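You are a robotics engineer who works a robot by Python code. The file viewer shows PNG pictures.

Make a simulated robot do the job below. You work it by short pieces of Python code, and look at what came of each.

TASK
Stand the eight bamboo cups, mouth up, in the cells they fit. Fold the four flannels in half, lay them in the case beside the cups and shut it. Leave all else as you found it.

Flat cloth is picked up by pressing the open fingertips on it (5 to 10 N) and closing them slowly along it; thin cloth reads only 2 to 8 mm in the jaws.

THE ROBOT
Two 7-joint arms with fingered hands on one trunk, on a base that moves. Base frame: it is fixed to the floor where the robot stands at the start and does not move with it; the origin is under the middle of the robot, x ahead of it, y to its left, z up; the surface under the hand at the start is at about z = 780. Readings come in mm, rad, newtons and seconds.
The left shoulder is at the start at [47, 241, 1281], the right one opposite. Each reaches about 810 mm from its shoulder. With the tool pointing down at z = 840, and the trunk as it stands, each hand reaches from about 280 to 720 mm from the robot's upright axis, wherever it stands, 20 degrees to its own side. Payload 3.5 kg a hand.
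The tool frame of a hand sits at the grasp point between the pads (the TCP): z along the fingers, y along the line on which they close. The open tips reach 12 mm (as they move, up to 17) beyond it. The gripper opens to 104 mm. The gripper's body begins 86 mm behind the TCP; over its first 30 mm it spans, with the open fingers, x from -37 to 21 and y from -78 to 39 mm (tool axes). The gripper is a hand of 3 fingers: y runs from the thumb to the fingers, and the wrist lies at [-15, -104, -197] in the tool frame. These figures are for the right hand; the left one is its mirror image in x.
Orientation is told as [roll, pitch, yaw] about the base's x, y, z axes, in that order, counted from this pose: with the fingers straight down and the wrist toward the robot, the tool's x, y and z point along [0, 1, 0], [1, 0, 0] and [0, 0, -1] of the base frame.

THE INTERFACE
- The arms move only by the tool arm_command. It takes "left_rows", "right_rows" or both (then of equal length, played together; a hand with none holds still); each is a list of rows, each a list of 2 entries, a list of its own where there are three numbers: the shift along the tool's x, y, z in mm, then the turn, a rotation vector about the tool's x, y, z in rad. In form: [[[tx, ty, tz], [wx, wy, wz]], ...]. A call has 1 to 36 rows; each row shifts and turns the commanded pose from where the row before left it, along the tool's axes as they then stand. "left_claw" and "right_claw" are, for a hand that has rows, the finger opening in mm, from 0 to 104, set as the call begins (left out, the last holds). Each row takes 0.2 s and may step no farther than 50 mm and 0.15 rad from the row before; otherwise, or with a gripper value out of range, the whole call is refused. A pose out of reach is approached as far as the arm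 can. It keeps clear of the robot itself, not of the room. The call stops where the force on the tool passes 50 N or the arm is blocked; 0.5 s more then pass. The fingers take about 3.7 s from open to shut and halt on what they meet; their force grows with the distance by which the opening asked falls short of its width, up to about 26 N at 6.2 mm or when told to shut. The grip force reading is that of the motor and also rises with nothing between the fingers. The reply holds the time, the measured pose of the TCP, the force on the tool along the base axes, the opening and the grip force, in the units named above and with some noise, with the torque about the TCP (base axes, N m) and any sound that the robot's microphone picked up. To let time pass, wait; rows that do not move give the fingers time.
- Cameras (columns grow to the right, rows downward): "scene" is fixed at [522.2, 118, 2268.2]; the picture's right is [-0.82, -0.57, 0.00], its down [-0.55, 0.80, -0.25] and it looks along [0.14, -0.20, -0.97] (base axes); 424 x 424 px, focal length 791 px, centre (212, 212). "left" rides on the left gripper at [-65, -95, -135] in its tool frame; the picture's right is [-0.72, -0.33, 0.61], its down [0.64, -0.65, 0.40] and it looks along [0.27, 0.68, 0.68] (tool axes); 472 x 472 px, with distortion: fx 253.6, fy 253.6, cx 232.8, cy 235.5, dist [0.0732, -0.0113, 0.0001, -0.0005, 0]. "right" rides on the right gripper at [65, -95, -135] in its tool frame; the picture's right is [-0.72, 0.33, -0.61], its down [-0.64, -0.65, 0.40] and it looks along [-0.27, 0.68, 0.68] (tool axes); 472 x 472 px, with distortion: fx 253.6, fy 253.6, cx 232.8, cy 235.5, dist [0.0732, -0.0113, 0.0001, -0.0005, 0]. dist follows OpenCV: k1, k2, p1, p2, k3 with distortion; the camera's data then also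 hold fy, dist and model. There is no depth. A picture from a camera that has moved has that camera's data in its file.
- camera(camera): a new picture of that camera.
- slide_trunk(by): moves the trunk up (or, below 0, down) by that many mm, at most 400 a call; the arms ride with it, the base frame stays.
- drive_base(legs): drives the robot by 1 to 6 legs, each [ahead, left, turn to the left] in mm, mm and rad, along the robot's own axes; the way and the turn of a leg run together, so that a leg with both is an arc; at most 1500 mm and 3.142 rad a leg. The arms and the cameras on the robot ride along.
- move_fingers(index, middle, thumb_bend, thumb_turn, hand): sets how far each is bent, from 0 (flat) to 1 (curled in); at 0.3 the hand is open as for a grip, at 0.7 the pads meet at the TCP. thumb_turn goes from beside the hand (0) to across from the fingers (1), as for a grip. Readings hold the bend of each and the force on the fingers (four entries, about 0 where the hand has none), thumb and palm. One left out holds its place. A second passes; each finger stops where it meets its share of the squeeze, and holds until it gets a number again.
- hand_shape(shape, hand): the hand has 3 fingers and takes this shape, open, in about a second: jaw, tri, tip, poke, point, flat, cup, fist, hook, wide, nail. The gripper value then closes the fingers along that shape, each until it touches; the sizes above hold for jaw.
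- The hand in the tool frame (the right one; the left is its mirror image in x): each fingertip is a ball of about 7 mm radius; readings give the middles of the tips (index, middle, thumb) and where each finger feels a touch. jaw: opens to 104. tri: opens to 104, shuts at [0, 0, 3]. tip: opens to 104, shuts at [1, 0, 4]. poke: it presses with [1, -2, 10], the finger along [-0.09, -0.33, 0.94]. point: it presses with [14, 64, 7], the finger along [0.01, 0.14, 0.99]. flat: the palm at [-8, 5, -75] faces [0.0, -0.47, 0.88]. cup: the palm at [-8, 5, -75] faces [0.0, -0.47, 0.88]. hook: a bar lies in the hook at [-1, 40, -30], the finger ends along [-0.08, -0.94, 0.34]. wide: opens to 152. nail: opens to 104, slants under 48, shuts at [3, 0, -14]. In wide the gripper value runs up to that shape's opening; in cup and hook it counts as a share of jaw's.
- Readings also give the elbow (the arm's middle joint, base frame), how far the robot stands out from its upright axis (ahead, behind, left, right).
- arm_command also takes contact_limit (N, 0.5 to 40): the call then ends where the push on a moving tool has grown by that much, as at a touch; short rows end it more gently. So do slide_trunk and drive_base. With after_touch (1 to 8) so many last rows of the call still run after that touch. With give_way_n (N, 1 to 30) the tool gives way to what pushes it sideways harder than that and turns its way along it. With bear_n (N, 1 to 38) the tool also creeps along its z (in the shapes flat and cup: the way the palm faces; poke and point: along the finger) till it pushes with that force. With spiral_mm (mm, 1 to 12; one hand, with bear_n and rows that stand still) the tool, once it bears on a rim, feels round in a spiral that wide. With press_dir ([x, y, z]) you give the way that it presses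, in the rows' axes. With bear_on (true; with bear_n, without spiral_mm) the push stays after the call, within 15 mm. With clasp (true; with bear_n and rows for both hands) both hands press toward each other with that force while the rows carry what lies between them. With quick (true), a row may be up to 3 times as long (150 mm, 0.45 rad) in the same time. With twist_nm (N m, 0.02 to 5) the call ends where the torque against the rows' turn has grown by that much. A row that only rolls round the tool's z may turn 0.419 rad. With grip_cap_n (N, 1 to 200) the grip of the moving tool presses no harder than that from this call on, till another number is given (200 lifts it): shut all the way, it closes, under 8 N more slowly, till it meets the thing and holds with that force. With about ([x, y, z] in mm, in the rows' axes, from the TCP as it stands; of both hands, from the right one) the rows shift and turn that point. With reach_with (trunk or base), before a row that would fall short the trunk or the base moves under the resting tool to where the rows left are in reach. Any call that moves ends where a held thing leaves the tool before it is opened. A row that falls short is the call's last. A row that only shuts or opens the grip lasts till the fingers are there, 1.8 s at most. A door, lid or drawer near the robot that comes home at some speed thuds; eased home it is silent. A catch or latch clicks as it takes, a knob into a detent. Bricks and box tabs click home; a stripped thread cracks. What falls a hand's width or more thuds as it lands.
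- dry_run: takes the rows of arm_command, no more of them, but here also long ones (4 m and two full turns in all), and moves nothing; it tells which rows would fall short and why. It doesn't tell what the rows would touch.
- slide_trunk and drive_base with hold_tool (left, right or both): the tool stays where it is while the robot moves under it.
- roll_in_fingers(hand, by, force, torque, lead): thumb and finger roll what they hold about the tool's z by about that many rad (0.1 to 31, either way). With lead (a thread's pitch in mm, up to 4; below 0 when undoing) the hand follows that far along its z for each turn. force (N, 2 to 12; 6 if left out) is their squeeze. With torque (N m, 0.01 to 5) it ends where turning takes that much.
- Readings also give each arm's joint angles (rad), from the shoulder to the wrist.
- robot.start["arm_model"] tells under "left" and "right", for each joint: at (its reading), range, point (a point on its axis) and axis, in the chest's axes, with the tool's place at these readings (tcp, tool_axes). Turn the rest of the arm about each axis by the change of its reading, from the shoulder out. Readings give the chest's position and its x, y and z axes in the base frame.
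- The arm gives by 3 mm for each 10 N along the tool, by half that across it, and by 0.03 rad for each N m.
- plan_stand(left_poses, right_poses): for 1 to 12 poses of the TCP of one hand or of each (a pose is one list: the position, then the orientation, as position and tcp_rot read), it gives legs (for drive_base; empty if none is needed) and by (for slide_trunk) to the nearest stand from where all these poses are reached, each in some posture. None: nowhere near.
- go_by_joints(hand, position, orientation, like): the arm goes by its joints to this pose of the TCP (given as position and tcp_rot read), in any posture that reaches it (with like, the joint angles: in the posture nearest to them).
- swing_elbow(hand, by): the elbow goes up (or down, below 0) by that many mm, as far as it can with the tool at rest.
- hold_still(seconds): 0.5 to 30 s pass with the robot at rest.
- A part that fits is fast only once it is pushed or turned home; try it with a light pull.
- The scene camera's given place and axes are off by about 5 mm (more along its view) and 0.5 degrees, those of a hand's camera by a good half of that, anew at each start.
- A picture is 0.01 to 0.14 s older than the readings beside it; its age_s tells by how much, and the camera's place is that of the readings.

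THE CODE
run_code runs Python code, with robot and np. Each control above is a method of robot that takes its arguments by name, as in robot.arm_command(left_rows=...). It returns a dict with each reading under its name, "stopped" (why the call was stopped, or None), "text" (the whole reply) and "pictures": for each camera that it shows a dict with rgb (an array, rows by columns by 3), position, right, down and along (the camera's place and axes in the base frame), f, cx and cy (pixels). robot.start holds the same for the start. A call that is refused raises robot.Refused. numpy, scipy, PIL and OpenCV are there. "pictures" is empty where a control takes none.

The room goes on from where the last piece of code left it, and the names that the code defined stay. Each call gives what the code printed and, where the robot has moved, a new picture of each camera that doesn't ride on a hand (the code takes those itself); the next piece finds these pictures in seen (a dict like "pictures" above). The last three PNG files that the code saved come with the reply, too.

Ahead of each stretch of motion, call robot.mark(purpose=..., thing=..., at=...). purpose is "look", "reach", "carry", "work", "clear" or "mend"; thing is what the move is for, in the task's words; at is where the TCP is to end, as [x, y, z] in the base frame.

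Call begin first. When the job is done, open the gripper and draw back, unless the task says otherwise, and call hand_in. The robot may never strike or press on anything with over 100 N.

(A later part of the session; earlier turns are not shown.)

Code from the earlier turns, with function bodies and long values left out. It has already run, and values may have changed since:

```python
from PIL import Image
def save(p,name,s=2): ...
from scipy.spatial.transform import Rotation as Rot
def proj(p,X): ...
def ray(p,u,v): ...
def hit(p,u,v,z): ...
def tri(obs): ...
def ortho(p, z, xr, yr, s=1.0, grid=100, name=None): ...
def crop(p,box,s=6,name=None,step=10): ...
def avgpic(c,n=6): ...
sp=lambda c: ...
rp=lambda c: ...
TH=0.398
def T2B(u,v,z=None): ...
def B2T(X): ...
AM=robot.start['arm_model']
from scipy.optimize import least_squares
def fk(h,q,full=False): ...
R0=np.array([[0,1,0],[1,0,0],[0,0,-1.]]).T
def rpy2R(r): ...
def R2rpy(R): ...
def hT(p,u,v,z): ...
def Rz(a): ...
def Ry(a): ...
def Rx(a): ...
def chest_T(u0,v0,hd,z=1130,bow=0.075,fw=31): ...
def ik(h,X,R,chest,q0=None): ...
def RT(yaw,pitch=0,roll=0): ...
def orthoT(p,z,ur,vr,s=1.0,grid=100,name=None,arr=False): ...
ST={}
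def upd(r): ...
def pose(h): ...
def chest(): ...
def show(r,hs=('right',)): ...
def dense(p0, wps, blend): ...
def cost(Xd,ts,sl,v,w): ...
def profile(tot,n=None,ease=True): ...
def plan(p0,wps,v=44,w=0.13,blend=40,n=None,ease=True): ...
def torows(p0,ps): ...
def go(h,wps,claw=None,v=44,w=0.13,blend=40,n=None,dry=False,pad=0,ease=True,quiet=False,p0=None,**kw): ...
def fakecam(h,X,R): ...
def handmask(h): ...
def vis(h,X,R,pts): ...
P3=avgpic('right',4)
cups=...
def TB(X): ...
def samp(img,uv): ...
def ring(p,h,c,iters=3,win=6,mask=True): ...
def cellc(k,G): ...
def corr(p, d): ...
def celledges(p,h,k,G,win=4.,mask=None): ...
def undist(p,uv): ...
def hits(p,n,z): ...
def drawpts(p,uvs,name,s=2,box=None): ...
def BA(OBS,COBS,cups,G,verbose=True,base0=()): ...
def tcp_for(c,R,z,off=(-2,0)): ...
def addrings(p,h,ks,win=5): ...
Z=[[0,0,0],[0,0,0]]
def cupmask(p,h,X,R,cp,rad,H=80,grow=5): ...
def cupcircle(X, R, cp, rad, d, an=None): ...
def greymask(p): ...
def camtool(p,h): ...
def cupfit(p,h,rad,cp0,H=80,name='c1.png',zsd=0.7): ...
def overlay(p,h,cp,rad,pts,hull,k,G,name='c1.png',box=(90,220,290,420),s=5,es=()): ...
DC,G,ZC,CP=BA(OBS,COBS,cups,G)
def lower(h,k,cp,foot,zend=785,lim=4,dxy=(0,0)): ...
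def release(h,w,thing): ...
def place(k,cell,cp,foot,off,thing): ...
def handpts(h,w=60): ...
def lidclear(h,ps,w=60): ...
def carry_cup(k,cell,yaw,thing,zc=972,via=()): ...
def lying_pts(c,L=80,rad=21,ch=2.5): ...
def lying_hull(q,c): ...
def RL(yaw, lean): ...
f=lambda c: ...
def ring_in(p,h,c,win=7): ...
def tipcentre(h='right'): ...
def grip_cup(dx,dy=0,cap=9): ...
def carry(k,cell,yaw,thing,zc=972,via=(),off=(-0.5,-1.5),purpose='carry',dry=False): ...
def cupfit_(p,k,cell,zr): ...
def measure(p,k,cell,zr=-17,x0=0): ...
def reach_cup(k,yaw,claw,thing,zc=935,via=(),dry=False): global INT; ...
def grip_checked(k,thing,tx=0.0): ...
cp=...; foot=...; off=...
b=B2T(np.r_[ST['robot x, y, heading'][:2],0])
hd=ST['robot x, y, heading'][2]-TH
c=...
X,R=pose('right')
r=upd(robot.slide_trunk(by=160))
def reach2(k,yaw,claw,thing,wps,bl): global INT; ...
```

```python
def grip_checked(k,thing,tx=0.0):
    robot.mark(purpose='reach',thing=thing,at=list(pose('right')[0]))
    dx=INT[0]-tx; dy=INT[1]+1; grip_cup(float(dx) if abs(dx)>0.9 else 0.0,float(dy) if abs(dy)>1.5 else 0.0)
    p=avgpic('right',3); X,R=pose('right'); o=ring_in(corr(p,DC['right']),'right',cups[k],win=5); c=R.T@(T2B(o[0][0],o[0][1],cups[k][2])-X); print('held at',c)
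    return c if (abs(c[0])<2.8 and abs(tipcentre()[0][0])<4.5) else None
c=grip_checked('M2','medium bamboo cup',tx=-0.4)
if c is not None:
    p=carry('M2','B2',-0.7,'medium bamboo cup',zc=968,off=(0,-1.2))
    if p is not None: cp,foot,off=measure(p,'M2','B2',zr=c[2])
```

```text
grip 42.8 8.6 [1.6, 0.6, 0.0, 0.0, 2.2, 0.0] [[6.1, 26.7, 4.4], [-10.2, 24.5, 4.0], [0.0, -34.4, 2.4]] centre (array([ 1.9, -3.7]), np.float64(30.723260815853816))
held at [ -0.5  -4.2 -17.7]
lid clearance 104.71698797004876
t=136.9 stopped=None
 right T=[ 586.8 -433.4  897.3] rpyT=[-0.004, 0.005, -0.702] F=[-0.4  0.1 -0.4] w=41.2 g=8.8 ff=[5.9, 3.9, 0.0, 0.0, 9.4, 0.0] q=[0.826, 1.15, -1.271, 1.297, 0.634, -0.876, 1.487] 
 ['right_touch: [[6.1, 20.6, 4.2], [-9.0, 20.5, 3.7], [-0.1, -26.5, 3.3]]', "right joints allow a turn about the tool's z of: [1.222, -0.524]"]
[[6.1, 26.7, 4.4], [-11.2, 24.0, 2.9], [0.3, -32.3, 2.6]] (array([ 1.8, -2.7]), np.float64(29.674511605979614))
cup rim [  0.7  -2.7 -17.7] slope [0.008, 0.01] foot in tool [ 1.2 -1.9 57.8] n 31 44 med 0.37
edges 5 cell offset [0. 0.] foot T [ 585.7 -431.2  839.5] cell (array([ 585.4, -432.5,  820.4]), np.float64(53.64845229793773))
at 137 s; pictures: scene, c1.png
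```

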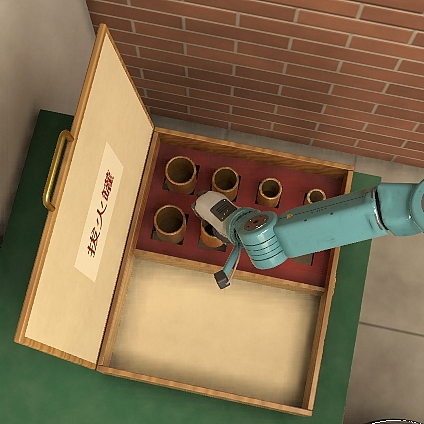

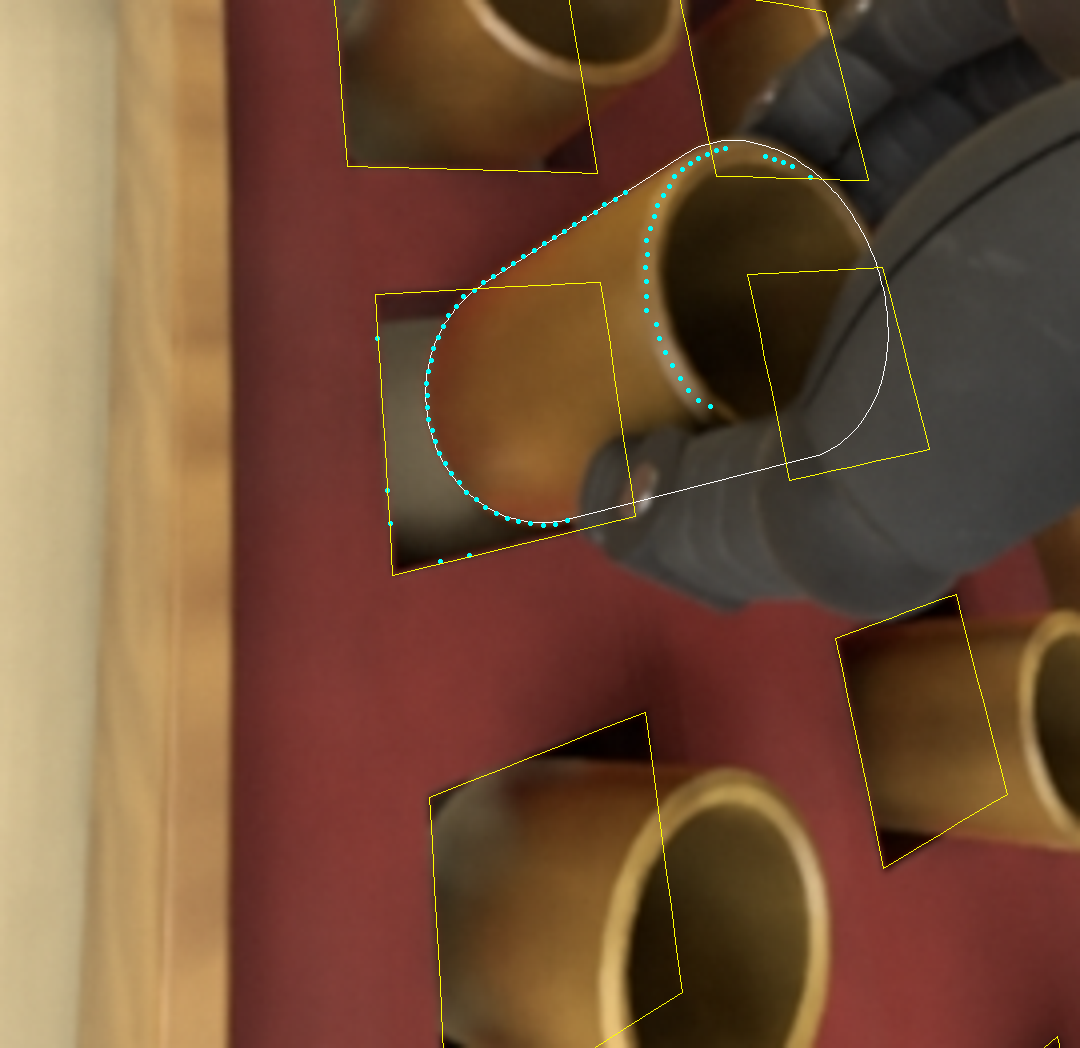

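```python
o=ring_in(corr(P3,DC['right']),'right',[385,190,ZC,17],win=5); print(o[0],len(o[1]),o[2]); cups['T2']=[o[0][0],o[0][1],ZC,17.0]
if place('M2','B2',cp,foot,off+[0.4,0],'medium bamboo cup'):
    X0,R0_=pose('right')
    p=reach2('T2',0.3,50,'smallest bamboo cup',[(np.r_[X0[:2],940],R0_)],[40])
```

```text
[384.4 188.2  11.7] 60 0.2405360882730978
t=139.8 stopped=stopped in row 11 (right hand): the force on the tool changed by as much as was asked; the commanded pose now lies on the row's line, as far along as the tool got
 right T=[ 587.1 -434.1  851.8] rpyT=[-0.004, 0.005, -0.702] F=[0.2 0.3 0.5] w=40.2 g=8.8 ff=[5.2, 4.4, 0.0, 0.0, 9.2, 0.0] q=[0.768, 1.042, -1.271, 1.126, 0.586, -0.775, 1.504] 
 ['right_touch: [[4.8, 21.8, 4.7], [-9.1, 20.1, 4.5], [0.2, -26.1, 3.2]]', "right joints allow a turn about the tool's z of: [1.047, -0.524]", "stopped in row 11 (right hand): the force on the tool changed by as much as was asked; the commanded pose now lies on the row's line, as far along as the tool got"]
shift [ 0.1 -1.3] foot now [ 586.1 -431.9  794. ]
released 54.6 [0.0, 0.0, 0.1, 0.1, 0.1, 0.0]
t=145.8 stopped=None
 right T=[384.6 187.9 841.5] rpyT=[-0.002, -0.002, 0.307] F=[0.1 0.1 0.2] w=50.4 g=0.0 ff=[0.0, 0.1, 0.0, 0.0, 0.0, 0.0] q=[0.792, -0.002, -1.611, 1.351, 0.099, -1.292, 1.508] 
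 ["right joints allow a turn about the tool's z of: [0.524, -1.047]"]
cup in tool [ -0.4   0.1 -19. ] [384.8 187.6  12.5] 35
at 146 s; pictures: scene, c1.png
```

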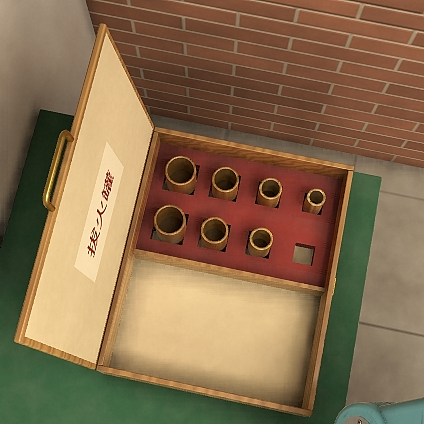

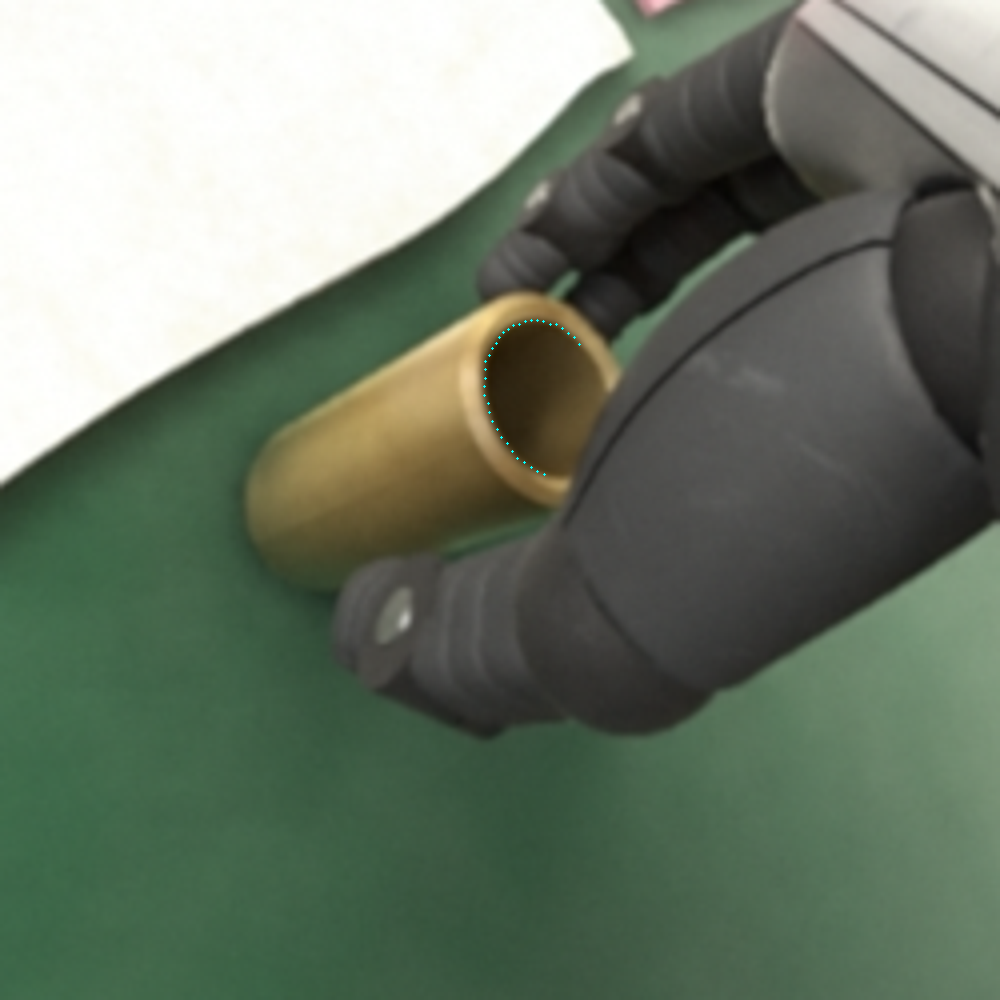

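```python
P10=p
c=grip_checked('T2','smallest bamboo cup',tx=-0.4)
if c is not None:
    p=carry('T2','B4',-0.65,'smallest bamboo cup',zc=962,off=(0,-0.8),via=[(430,-170,-0.25)])
    if p is not None: cp,foot,off=measure(p,'T2','B4',zr=c[2])
```

```text
grip 25.9 8.3 [5.7, 1.7, 0.0, 0.1, 7.3, 0.1] [[6.0, 17.8, 4.6], [-11.1, 17.6, 2.9], [0.4, -24.1, 2.5]] centre (array([-2.3, -2.4]), np.float64(21.856311211349915))
held at [ -0.8  -2.2 -18.9]
lid clearance 276.35351688039594
t=153.0 stopped=None
 right T=[ 411.5 -433.7  898.5] rpyT=[0.002, -0.004, -0.649] F=[-0.6  0.2 -0.2] w=24.6 g=8.9 ff=[7.5, 2.2, 0.0, 0.0, 9.2, 0.0] q=[0.499, 1.576, -1.384, 1.958, 0.204, -0.871, 2.101] 
 ['right_touch: [[4.4, 14.0, 3.9], [-8.5, 13.8, 4.0], [0.0, -17.8, 2.5]]', "right joints allow a turn about the tool's z of: [1.92, -0.873]"]
[[6.0, 17.8, 4.6], [-11.1, 17.6, 2.9], [0.4, -23.2, 3.6]] (array([-2.3, -1.9]), np.float64(21.42735026001787))
cup rim [ -0.4  -2.6 -18.9] slope [-0.032, 0.034] foot in tool [-2.9 -0.1 56.5] n 28 35 med 0.35
edges 11 cell offset [ 0.1 -0.1] foot T [ 409.9 -435.9  842. ] cell (array([ 413.3, -432.6,  820.4]), np.float64(37.13621576590162))
at 153 s; pictures: scene, c1.png
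```

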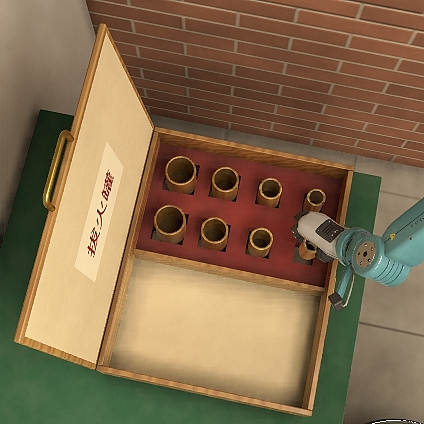

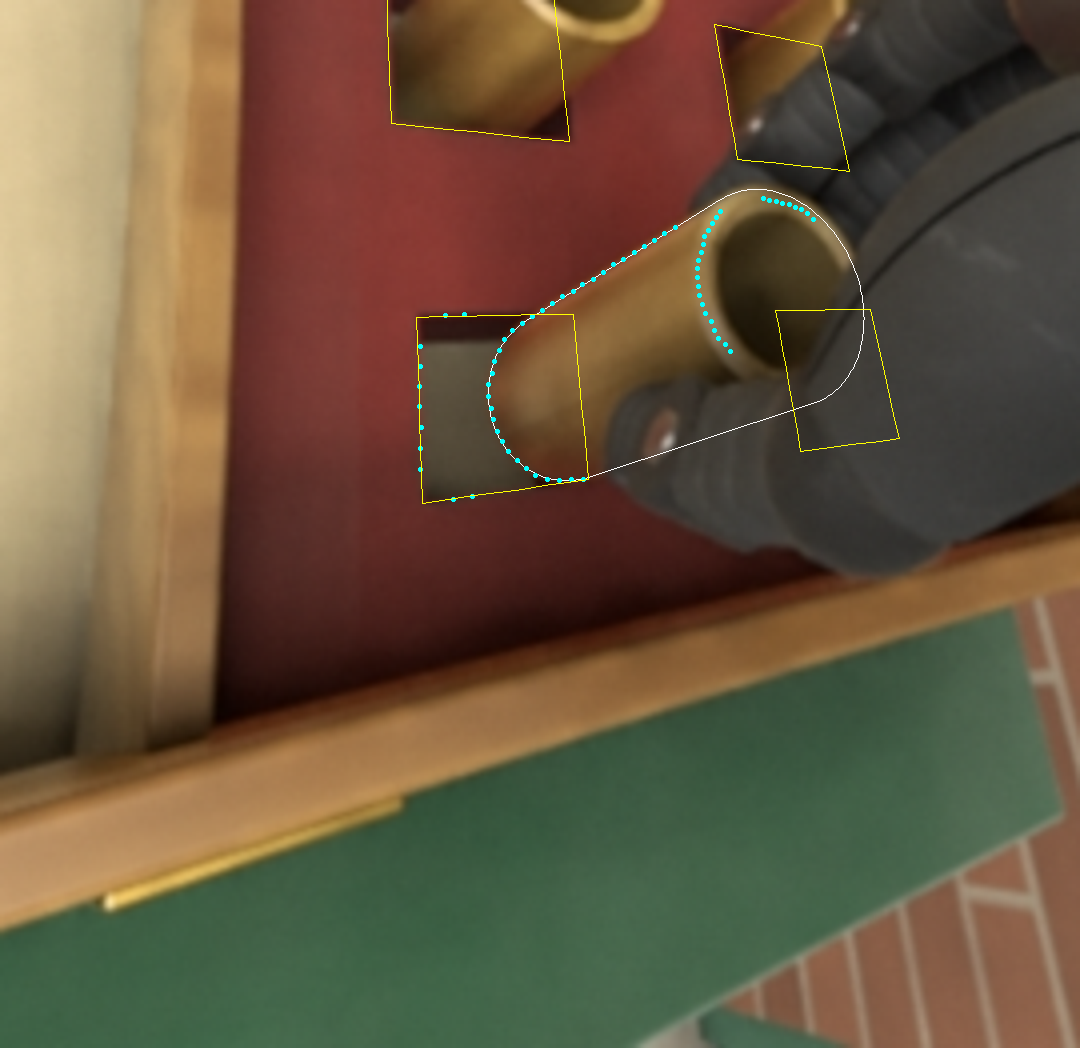

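```python
P11=p
ok=place('T2','B4',cp,foot,off,'smallest bamboo cup')
P12={c:avgpic(c,4) for c in ('left','right')}
save(P12['left'],'l.png'); save(P12['right'],'r.png'); save(P11,'c1.png')
show(r,('left','right'))
```

```text
t=156.0 stopped=stopped in row 11 (right hand): the force on the tool changed by as much as was asked; the commanded pose now lies on the row's line, as far along as the tool got
 right T=[ 415.  -430.9  850.8] rpyT=[0.002, -0.004, -0.649] F=[ 0.3  0.6 -0.2] w=25.3 g=9.2 ff=[7.6, 2.8, 0.0, 0.0, 9.4, 0.0] q=[0.456, 1.44, -1.398, 1.806, 0.122, -0.846, 2.157] 
 ['right_touch: [[4.5, 14.5, 3.5], [-8.2, 13.6, 3.0], [-1.5, -17.7, 3.5]]', "right joints allow a turn about the tool's z of: [2.094, -0.698]", "stopped in row 11 (right hand): the force on the tool changed by as much as was asked; the commanded pose now lies on the row's line, as far along as the tool got"]
shift [3.5 2.8] foot now [ 413.5 -433.2  794.3]
released 36.8 [0.0, 0.0, 0.0, 0.0, 0.0, 0.0]
t=128.2 stopped=None
 left T=[ 483.1  369.2 1326.6] rpyT=[-0.003, 0.0, 0.204] F=[0.3 0.3 0.5] w=103.7 g=0.1 ff=[0.1, 0.1, 0.0, 0.0, 0.1, 0.0] q=[1.44, 0.553, -0.588, 1.674, 0.876, -1.995, 0.614]
 right T=[ 414.9 -430.   850.7] rpyT=[0.002, -0.004, -0.649] F=[ 0.7  0.  -0.1] w=36.8 g=0.1 ff=[0.0, 0.0, 0.0, 0.0, 0.0, 0.0] q=[0.454, 1.438, -1.396, 1.81, 0.122, -0.852, 2.159]
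at 157 s; pictures: scene, l.png, r.png, c1.png
```

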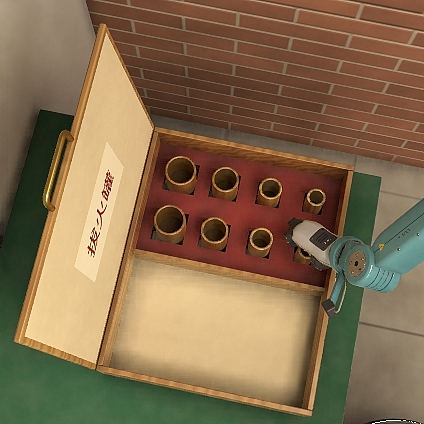

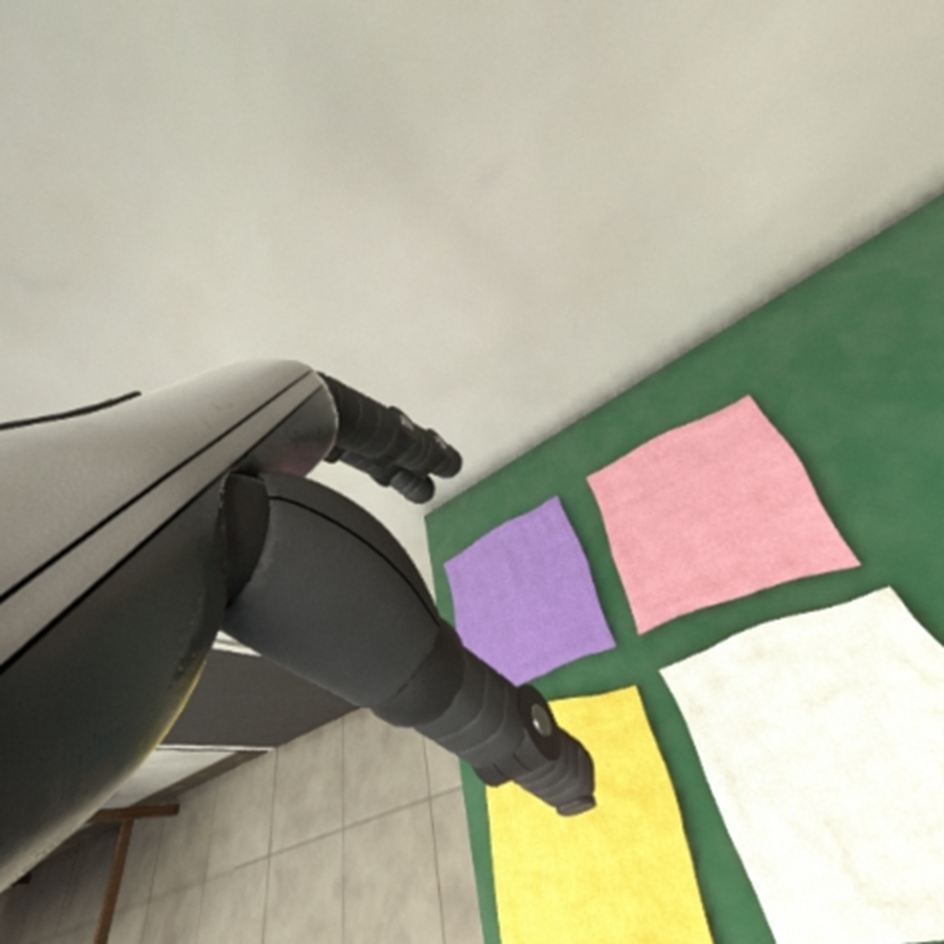

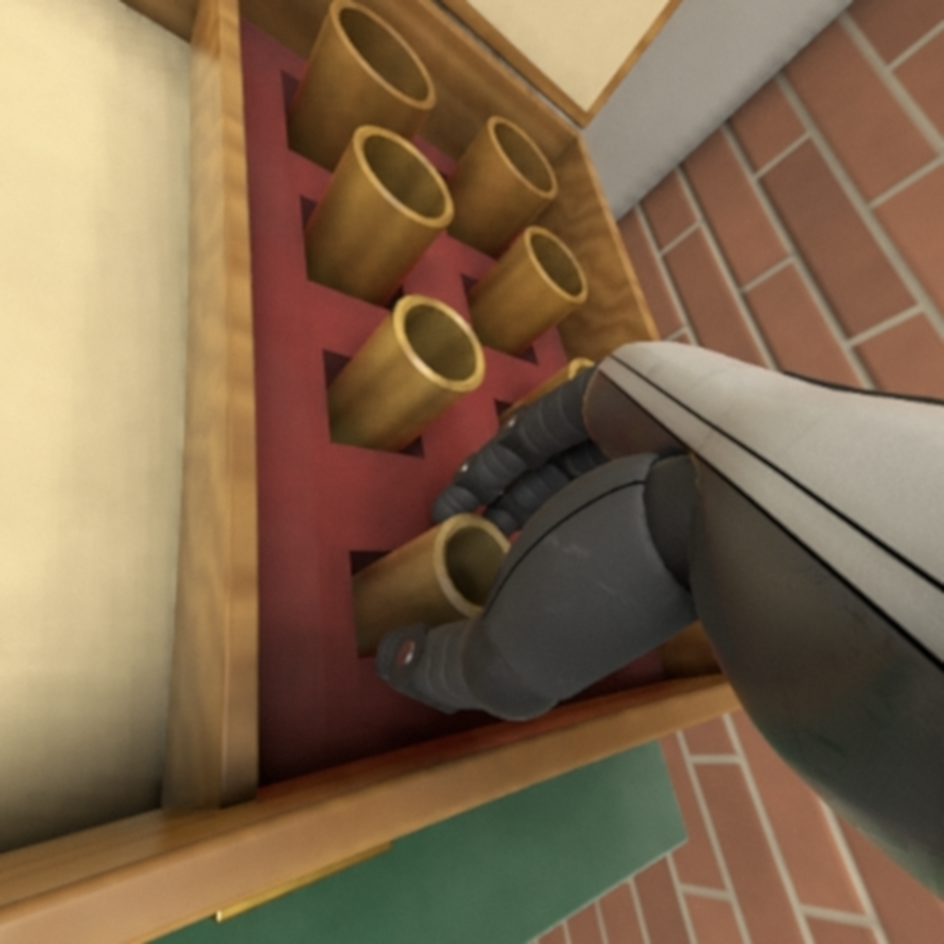

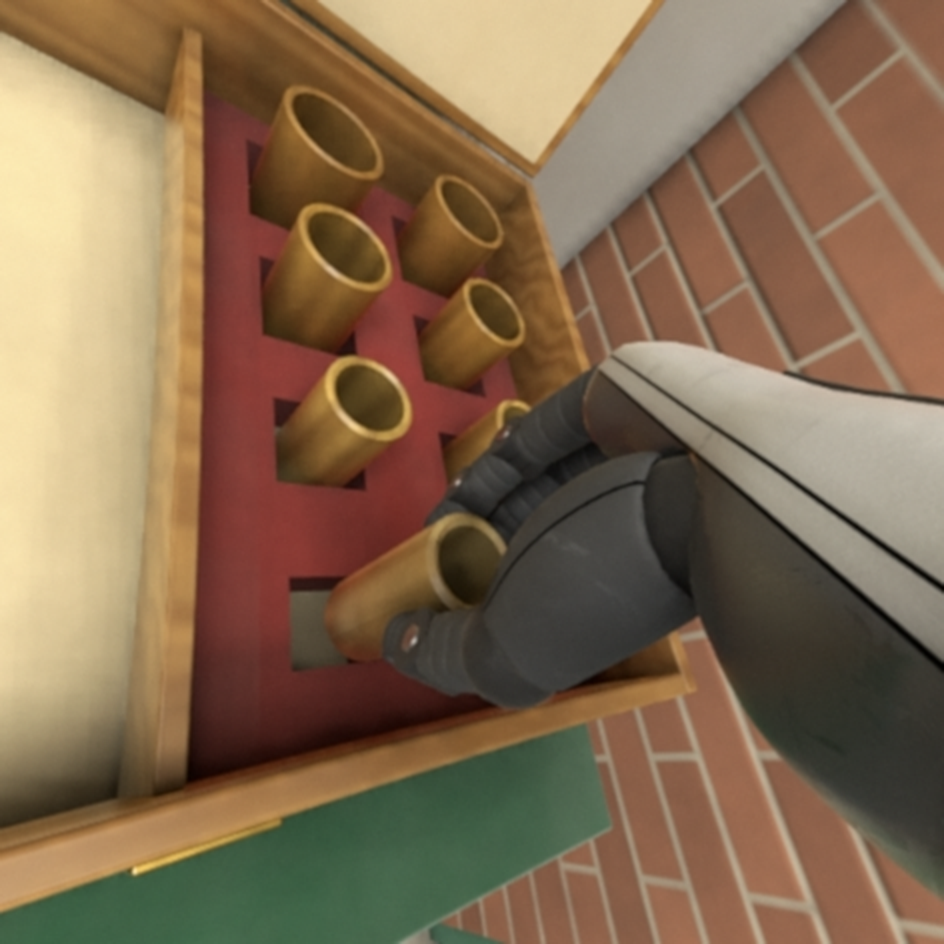

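```python
ql=corr(P12['left'],DC['left']); orthoT(ql,784,(260,920),(180,840),1.5,name='o1.png')
print('thing under table',[hT(corr(P11,DC['right']),222,466,z) for z in (0,100,400,700)])
def pair(u,v,z,yaw,sep=205,dl=0,dr=0,pitch=0):
    e=np.array([-np.sin(yaw),np.cos(yaw)])*sep/2
    return {'left':(T2B(u+e[0],v+e[1],z),RT(yaw+dl,pitch)),'right':(T2B(u-e[0],v-e[1],z),RT(yaw+dr,pitch))}
Q0={'left':[1.15,.9,-1.1,1.6,.7,-1.3,1.2],'right':[1.15,.9,-1.1,1.6,.7,-1.3,1.2]}
def chk(ch,prs,verbose=True):
    out=[];q0=dict(Q0)
    for pr in prs:
        s=''
        for h in ('left','right'):
            q_,e=ik(h,*pr[h],ch,q0[h]); s+=f' {h[0]} {np.round(q_,1).tolist()} e{e:.0f}'; out.append(e)
        if verbose: print('   ',s)
    return max(out)
for (u0,v0,hd) in [(30,0,-.7),(30,-50,-.6),(30,-80,-.5),(30,30,-.85)]:
    print(u0,v0,hd); chk(chest_T(u0,v0,hd,1172,.156,57),[pair(543,-110,975,-np.pi/2),pair(543,-230,900,-np.pi/2),pair(543,-318,810,-np.pi/2)])
print('far pick'); chk(chest_T(35,354,0,1172,.156,57),[pair(737,354,792,0)])
print('near pick'); chk(chest_T(-80,354,0,1172,.156,57),[pair(445,354,792,0),pair(445,354,975,0)])
```

```text
thing under table [array([   -8.5, -1014.3,     0. ]), array([  28.5, -948.1,  100. ]), array([ 139.8, -749.5,  400. ]), array([ 251. , -550.8,  700. ])]
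30 0 -0.7
     l [1.1, 1.0, -0.7, 1.6, 1.5, -1.3, -0.4] e0 r [1.8, -0.4, -1.6, 1.5, 1.3, -1.9, 2.6] e56
     l [1.2, 0.7, -0.9, 1.3, 1.3, -1.2, -0.4] e0 r [1.6, -0.3, -1.7, 1.2, 1.0, -2.0, 2.4] e0
     l [1.2, 0.3, -0.9, 0.7, 1.3, -1.0, -0.7] e0 r [1.1, -0.2, -1.3, 1.2, 0.3, -1.9, 2.0] e0
30 -50 -0.6
     l [1.1, 1.0, -0.7, 1.6, 1.6, -1.4, -0.5] e0 r [1.8, -0.4, -1.6, 1.5, 1.4, -1.9, 2.7] e63
     l [1.2, 0.6, -0.9, 1.3, 1.4, -1.2, -0.5] e0 r [1.6, -0.3, -1.7, 1.3, 1.2, -2.0, 2.5] e0
     l [1.2, 0.3, -0.9, 0.8, 1.3, -1.0, -0.8] e0 r [1.3, -0.1, -1.5, 1.3, 0.6, -2.0, 2.3] e0
30 -80 -0.5
     l [1.2, 0.9, -0.7, 1.5, 1.5, -1.4, -0.6] e0 r [1.8, -0.4, -1.6, 1.4, 1.4, -2.0, 2.8] e59
     l [1.2, 0.5, -0.9, 1.3, 1.4, -1.2, -0.6] e0 r [1.7, -0.3, -1.8, 1.3, 1.3, -2.0, 2.7] e0
     l [1.2, 0.1, -0.9, 0.7, 1.3, -1.0, -0.8] e0 r [1.4, -0.0, -1.7, 1.4, 0.8, -2.0, 2.5] e0
30 30 -0.85
     l [1.1, 1.3, -0.7, 1.7, 1.6, -1.2, -0.4] e0 r [1.8, -0.4, -1.6, 1.5, 1.2, -1.8, 2.5] e73
     l [1.1, 0.8, -0.9, 1.4, 1.4, -1.1, -0.4] e0 r [1.5, -0.4, -1.6, 1.2, 0.8, -1.9, 2.2] e18
     l [1.2, 0.5, -0.9, 0.9, 1.3, -1.0, -0.6] e0 r [1.2, -0.3, -1.4, 0.9, 0.3, -1.7, 1.9] e0
far pick
     l [1.3, 0.1, -1.3, 0.7, 0.7, -0.9, 0.8] e0 r [1.3, 0.1, -1.2, 0.7, 0.7, -0.9, 0.8] e0
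near pick
     l [1.1, 0.5, -1.3, 1.8, 0.4, -1.4, 1.3] e0 r [1.1, 0.5, -1.3, 1.8, 0.4, -1.4, 1.3] e0
     l [1.4, 0.5, -1.2, 2.0, 0.8, -1.7, 1.2] e0 r [1.4, 0.5, -1.2, 2.0, 0.8, -1.7, 1.2] e0
at 157 s; pictures: o1.png
```

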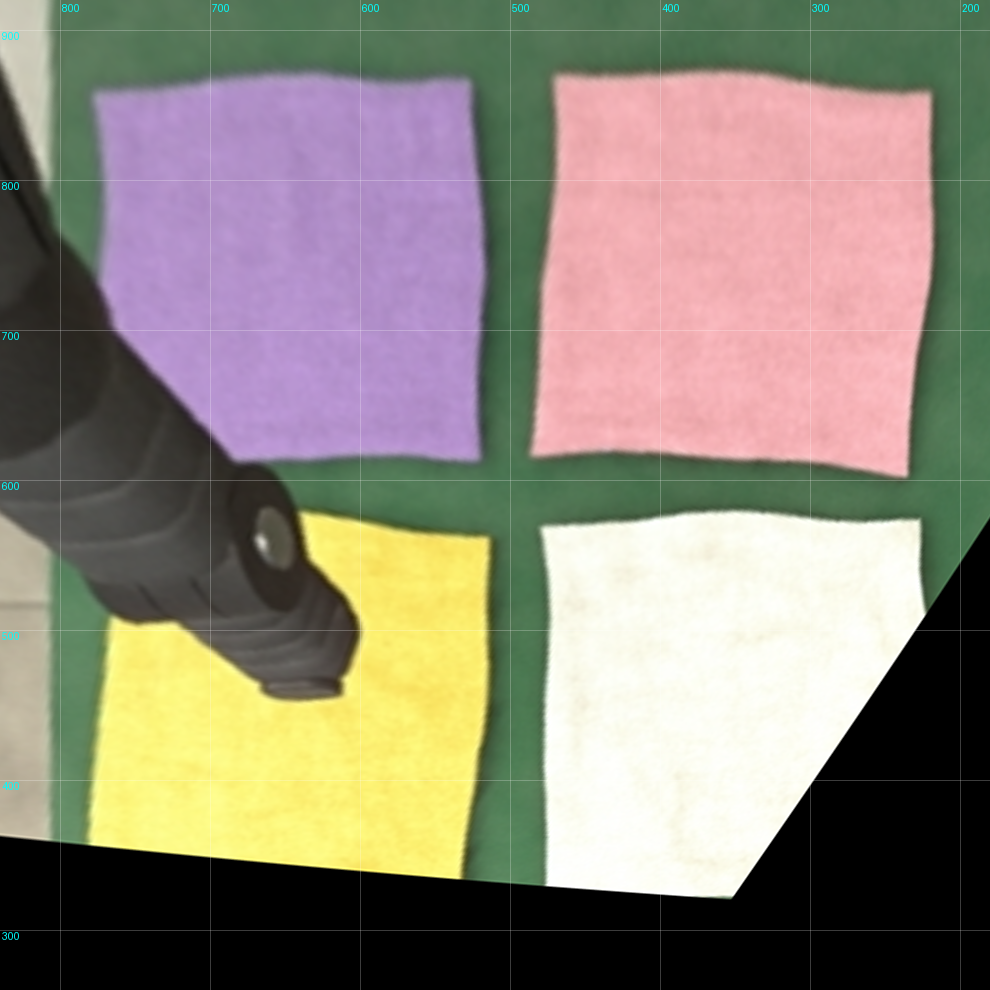

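```python
import time,itertools
def RH(yaw,lean=0,pitch=0): return Rz(TH+yaw)@Ry(pitch)@Rx(-lean)@R0
def pair(u,v,z,yaw,sep=200,dl=0,dr=0,ll=0,lr=0,pitch=0):
    e=np.array([-np.sin(yaw),np.cos(yaw)])*sep/2
    return {'left':(T2B(u+e[0],v+e[1],z),RH(yaw+dl,ll,pitch)),'right':(T2B(u-e[0],v-e[1],z),RH(yaw+dr,lr,pitch))}
def ikm(h,X,R,ch,q0,mar):
    c,Rc=ch; Xc=Rc.T@(X-c); Rt=Rc.T@R; lo,hi=np.array(AM[h]['range']).T; lo=lo+mar; hi=hi-mar; lo[3]=0.55
    def f(q):
        x,A=fk(h,q); return np.r_[x-Xc,200*Rot.from_matrix(A@Rt.T).as_rotvec(),0.3*(q-q0)]
    s=least_squares(f,np.clip(q0,lo+.01,hi-.01),bounds=(lo,hi),max_nfev=25); return s.x,np.linalg.norm(s.fun[:6])
t0=time.time(); res=[]
for v0 in (-60,-130,-200):
  for hd in (-.45,-.65,-.85):
    ch=chest_T(30,v0,hd,1172,.156,57); row=[]
    for lr,dr in ((0,0),(-.3,0),(-.3,.2)):
        prs=[pair(543,-215,960,-np.pi/2,lr=lr,dr=dr),pair(543,-318,810,-np.pi/2,lr=lr,dr=dr)]
        row.append([round(ikm('right',*pr['right'],ch,np.array([1.4,0,-1.5,1.3,.8,-1.7,2.3]),.15)[1]) for pr in prs])
    print(v0,hd,'L',[round(ikm('left',*pr['left'],ch,np.array([1.2,.6,-.9,1.2,1.3,-1.2,-.4]),.15)[1]) for pr in prs],'R',row)
print(time.time()-t0)
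```

```text
-60 -0.45 L [0, 10] R [[0, 0], [25, 0], [5, 0]]
-60 -0.65 L [0, 0] R [[41, 0], [22, 0], [6, 0]]
-60 -0.85 L [0, 0] R [[86, 40], [62, 9], [46, 0]]
-130 -0.45 L [0, 0] R [[36, 0], [38, 13], [14, 0]]
-130 -0.65 L [0, 0] R [[80, 25], [63, 2], [48, 0]]
-130 -0.85 L [0, 0] R [[124, 68], [103, 39], [86, 22]]
-200 -0.45 L [0, 0] R [[78, 20], [74, 21], [54, 0]]
-200 -0.65 L [0, 0] R [[122, 60], [107, 38], [92, 20]]
-200 -0.85 L [0, 0] R [[164, 100], [145, 72], [129, 55]]
1.7454731464385986
at 157 s; pictures: none, as the robot has not moved
```

```python
for v0 in (0,-30,-60,-90):
  for hd in (-.3,-.4,-.5,-.6):
    ch=chest_T(35,v0,hd,1172,.156,57)
    prs=[pair(528,-150,970,-np.pi/2),pair(528,-215,950,-np.pi/2),pair(528,-318,810,-np.pi/2)]
    Rr_=[ikm('right',*pr['right'],ch,np.array([1.4,0,-1.5,1.3,.8,-1.7,2.3]),.1) for pr in prs]
    print(v0,hd,'L',[round(ikm('left',*pr['left'],ch,np.array([1.2,.6,-.9,1.2,1.3,-1.2,-.4]),.1)[1]) for pr in prs],'R',[round(a[1]) for a in Rr_],np.round(Rr_[1][0],2).tolist(),np.round(Rr_[2][0],2).tolist())
def toreading(X,R): return [float(a) for a in X]+[float(a) for a in R2rpy(R)]
prs=[pair(528,-215,950,-np.pi/2),pair(528,-318,810,-np.pi/2)]
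print(robot.plan_stand(left_poses=[toreading(*p_['left']) for p_ in prs],right_poses=[toreading(*p_['right']) for p_ in prs])['text'])
```

```text
0 -0.3 L [0, 0, 53] R [0, 0, 0] [1.93, 0.17, -1.85, 1.82, 1.54, -1.91, 2.87] [1.46, 0.46, -1.78, 1.78, 0.96, -1.88, 2.65]
0 -0.4 L [0, 0, 35] R [0, 0, 0] [1.91, 0.04, -1.83, 1.7, 1.51, -1.91, 2.78] [1.47, 0.32, -1.78, 1.66, 0.95, -1.86, 2.57]
0 -0.5 L [0, 0, 17] R [0, 0, 0] [1.89, -0.08, -1.81, 1.59, 1.46, -1.91, 2.69] [1.38, 0.19, -1.67, 1.54, 0.82, -1.91, 2.43]
0 -0.6 L [0, 0, 0] R [16, 0, 0] [1.87, -0.2, -1.78, 1.47, 1.41, -1.91, 2.59] [1.37, 0.05, -1.67, 1.41, 0.78, -1.87, 2.34]
-30 -0.3 L [0, 0, 39] R [0, 0, 0] [2.02, 0.04, -1.93, 1.76, 1.65, -1.81, 2.9] [1.46, 0.38, -1.79, 1.76, 0.99, -1.91, 2.71]
-30 -0.4 L [0, 0, 21] R [0, 0, 0] [1.92, -0.05, -1.83, 1.65, 1.55, -1.91, 2.81] [1.48, 0.24, -1.81, 1.64, 0.99, -1.87, 2.64]
-30 -0.5 L [0, 0, 4] R [12, 0, 0] [1.9, -0.17, -1.81, 1.53, 1.5, -1.91, 2.72] [1.42, 0.11, -1.73, 1.52, 0.9, -1.9, 2.51]
-30 -0.6 L [0, 0, 0] R [33, 0, 0] [1.88, -0.29, -1.79, 1.41, 1.45, -1.91, 2.62] [1.36, -0.02, -1.67, 1.39, 0.79, -1.91, 2.38]
-60 -0.3 L [0, 0, 25] R [0, 0, 0] [2.13, -0.1, -2.03, 1.7, 1.79, -1.69, 2.9] [1.48, 0.29, -1.82, 1.73, 1.05, -1.91, 2.77]
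-60 -0.4 L [0, 0, 8] R [8, 0, 0] [1.92, -0.14, -1.83, 1.58, 1.58, -1.91, 2.84] [1.46, 0.16, -1.8, 1.61, 1.01, -1.91, 2.68]
-60 -0.5 L [0, 0, 0] R [29, 0, 0] [1.91, -0.26, -1.81, 1.47, 1.54, -1.91, 2.74] [1.43, 0.03, -1.76, 1.49, 0.94, -1.91, 2.57]
-60 -0.6 L [0, 0, 0] R [50, 14, 0] [1.86, -0.3, -1.74, 1.45, 1.43, -1.91, 2.66] [1.38, -0.09, -1.72, 1.37, 0.85, -1.91, 2.45]
-90 -0.3 L [0, 0, 13] R [7, 0, 0] [2.15, -0.2, -2.04, 1.62, 1.86, -1.67, 2.9] [1.49, 0.19, -1.84, 1.69, 1.1, -1.91, 2.83]
-90 -0.4 L [0, 0, 0] R [26, 0, 0] [1.93, -0.24, -1.83, 1.5, 1.61, -1.91, 2.85] [1.47, 0.07, -1.82, 1.57, 1.06, -1.91, 2.73]
-90 -0.5 L [0, 0, 0] R [47, 10, 0] [1.89, -0.3, -1.78, 1.45, 1.53, -1.91, 2.77] [1.44, -0.05, -1.79, 1.45, 0.99, -1.91, 2.62]
-90 -0.6 L [0, 0, 0] R [68, 30, 0] [1.82, -0.3, -1.69, 1.49, 1.4, -1.91, 2.7] [1.4, -0.18, -1.76, 1.33, 0.91, -1.91, 2.5]
legs: [[75.0, -300.0, 0.0], [0.0, 0.0, -0.262]]
by: -200.0
at 157 s; pictures: scene
```

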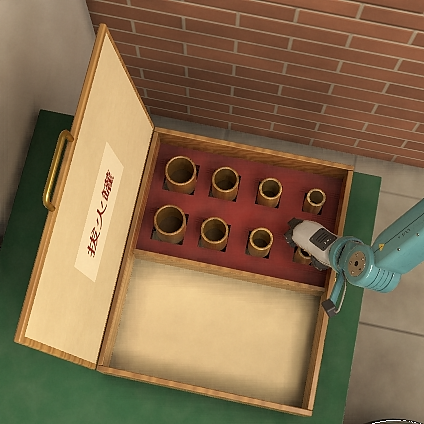

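```python
print('furniture at left',hT(ql,137,375,0),hT(ql,178,354,0),hT(ql,55,465,0))
def base():
    x,y,a=ST['robot x, y, heading']; b=B2T(np.array([x,y,0.])); return b[0],b[1],a-TH
def leg_to(u0,v0,hd):
    u,v,a=base(); th=hd-a; c,s=np.cos(a),np.sin(a); d=np.array([c*(u0-u)+s*(v0-v),-s*(u0-u)+c*(v0-v)])
    V=np.eye(2) if abs(th)<1e-4 else np.array([[np.sin(th),-(1-np.cos(th))],[1-np.cos(th),np.sin(th)]])/th
    w=np.linalg.solve(V,d); return [float(w[0]),float(w[1]),float(th)]
def rel(pr,frm,to=None):
    # poses given for a base at frm (u,v,hd) -> the same poses on the robot as it stands (or at 'to')
    to=base() if to is None else to; Rr_=Rz(to[2]-frm[2]); o0=T2B(frm[0],frm[1],0); o1=T2B(to[0],to[1],0)
    return {h:(o1+Rr_@(X-o0),Rr_@R) for h,(X,R) in pr.items()}
def plan2(wl,wr,v=42,w=.13,blend=40,n=None,ease=True):
    D={h:dense(pose(h),wp,blend) for h,wp in (('left',wl),('right',wr))}; C={h:cost(*D[h],v,w) for h in D}
    tot=max(C[h][-1] for h in D); s=profile(tot,n,ease); out={}
    for h in D:
        Xd,ts,sl=D[h]; c=C[h]; out[h]=[(np.array([np.interp(a,c,Xd[:,k]) for k in range(3)]),sl(min(np.interp(a,c,ts),ts[-1])).as_matrix()) for a in s*c[-1]]
    return out
def run2(ps,claw=None,dry=False,check=True,quiet=False,pad=0,**kw):
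    a={h+'_rows':torows(pose(h),ps[h])+[Z]*pad for h in ps}
    if dry or check:
        d=robot.dry_run(**a)
        if dry or 'short' in d['text']: print(len(a['left_rows']),'rows',d['text']); return None
    if claw is not None:
        for h in ps: a[h+'_claw']=claw
    r=upd(robot.arm_command(**a,**kw))
    if not quiet: show(r,('left','right'))
    return r
stand=(-75,352,0.); pre=rel(pair(365,352,1050,0,sep=215),stand)
X0,R0_=pose('right')
ps=plan2([pre['left']],[(np.r_[X0[:2],965],R0_),pre['right']],blend=45)
robot.mark(purpose='reach',thing='white flannel',at=list(T2B(445,252,795)))
r=run2(ps,claw=60)
if r is not None and r['stopped'] is None:
    r=upd(robot.drive_base(legs=[leg_to(*stand)])); show(r,('left','right')); print(base(),ST['stands out'])
    PF={c:avgpic(c,3) for c in ('left','right')}
    a=[orthoT(corr(PF[h],DC[h]),786,(250,700),(150,600),1.2,grid=50) for h in ('left','right')]
    I=Image.new('RGB',(a[0].width*2,a[0].height)); I.paste(a[0],(0,0)); I.paste(a[1],(a[0].width,0)); I.save('o1.png'); save(PF['left'],'l.png'); save(PF['right'],'r.png')
```

```text
furniture at left [ 987.8 2353.2    0. ] [ 999.6 1860.8    0. ] [ 586.9 3406.5    0. ]
t=160.5 stopped=None
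 left T=[ 422.   221.1 1050. ] rpyT=[-0.003, 0.0, 0.204] F=[ 0.1 -0.2  0.1] w=60.2 g=0.1 ff=[0.2, 0.1, 0.1, 0.0, 0.1, 0.0] q=[0.995, 0.579, -1.189, 2.133, 0.494, -1.676, 1.269]
 right T=[ 468.9   10.4 1050.2] rpyT=[-0.005, 0.005, 0.197] F=[ 0.  -0.4 -0.2] w=58.7 g=0.1 ff=[0.1, 0.0, 0.1, 0.1, 0.0, 0.0] q=[1.025, 0.597, -1.213, 2.126, 0.517, -1.667, 1.285] 
 ["left joints allow a turn about the tool's z of: [4.014, -1.571]", "right joints allow a turn about the tool's z of: [1.745, -4.014]"]
t=163.0 stopped=None
 left T=[ 366.3  456.3 1050.1] rpyT=[-0.003, 0.0, -0.007] F=[-0.2  0.8 -0.3] w=60.2 g=0.0 ff=[0.0, 0.0, 0.0, 0.0, 0.1, 0.0] q=[0.995, 0.581, -1.189, 2.133, 0.496, -1.674, 1.267]
 right T=[ 367.5  240.2 1050.5] rpyT=[-0.003, 0.002, -0.016] F=[-0.4  0.3 -0.1] w=58.7 g=0.1 ff=[0.0, 0.0, 0.0, 0.0, 0.0, 0.1] q=[1.023, 0.599, -1.213, 2.128, 0.513, -1.665, 1.286]
(np.float64(-74.51633919292613), np.float64(352.2101577088384), -0.008000000000000007) [510.0, 240.0, 450.0, 460.0]
at 163 s; pictures: scene, o1.png, l.png, r.png
```

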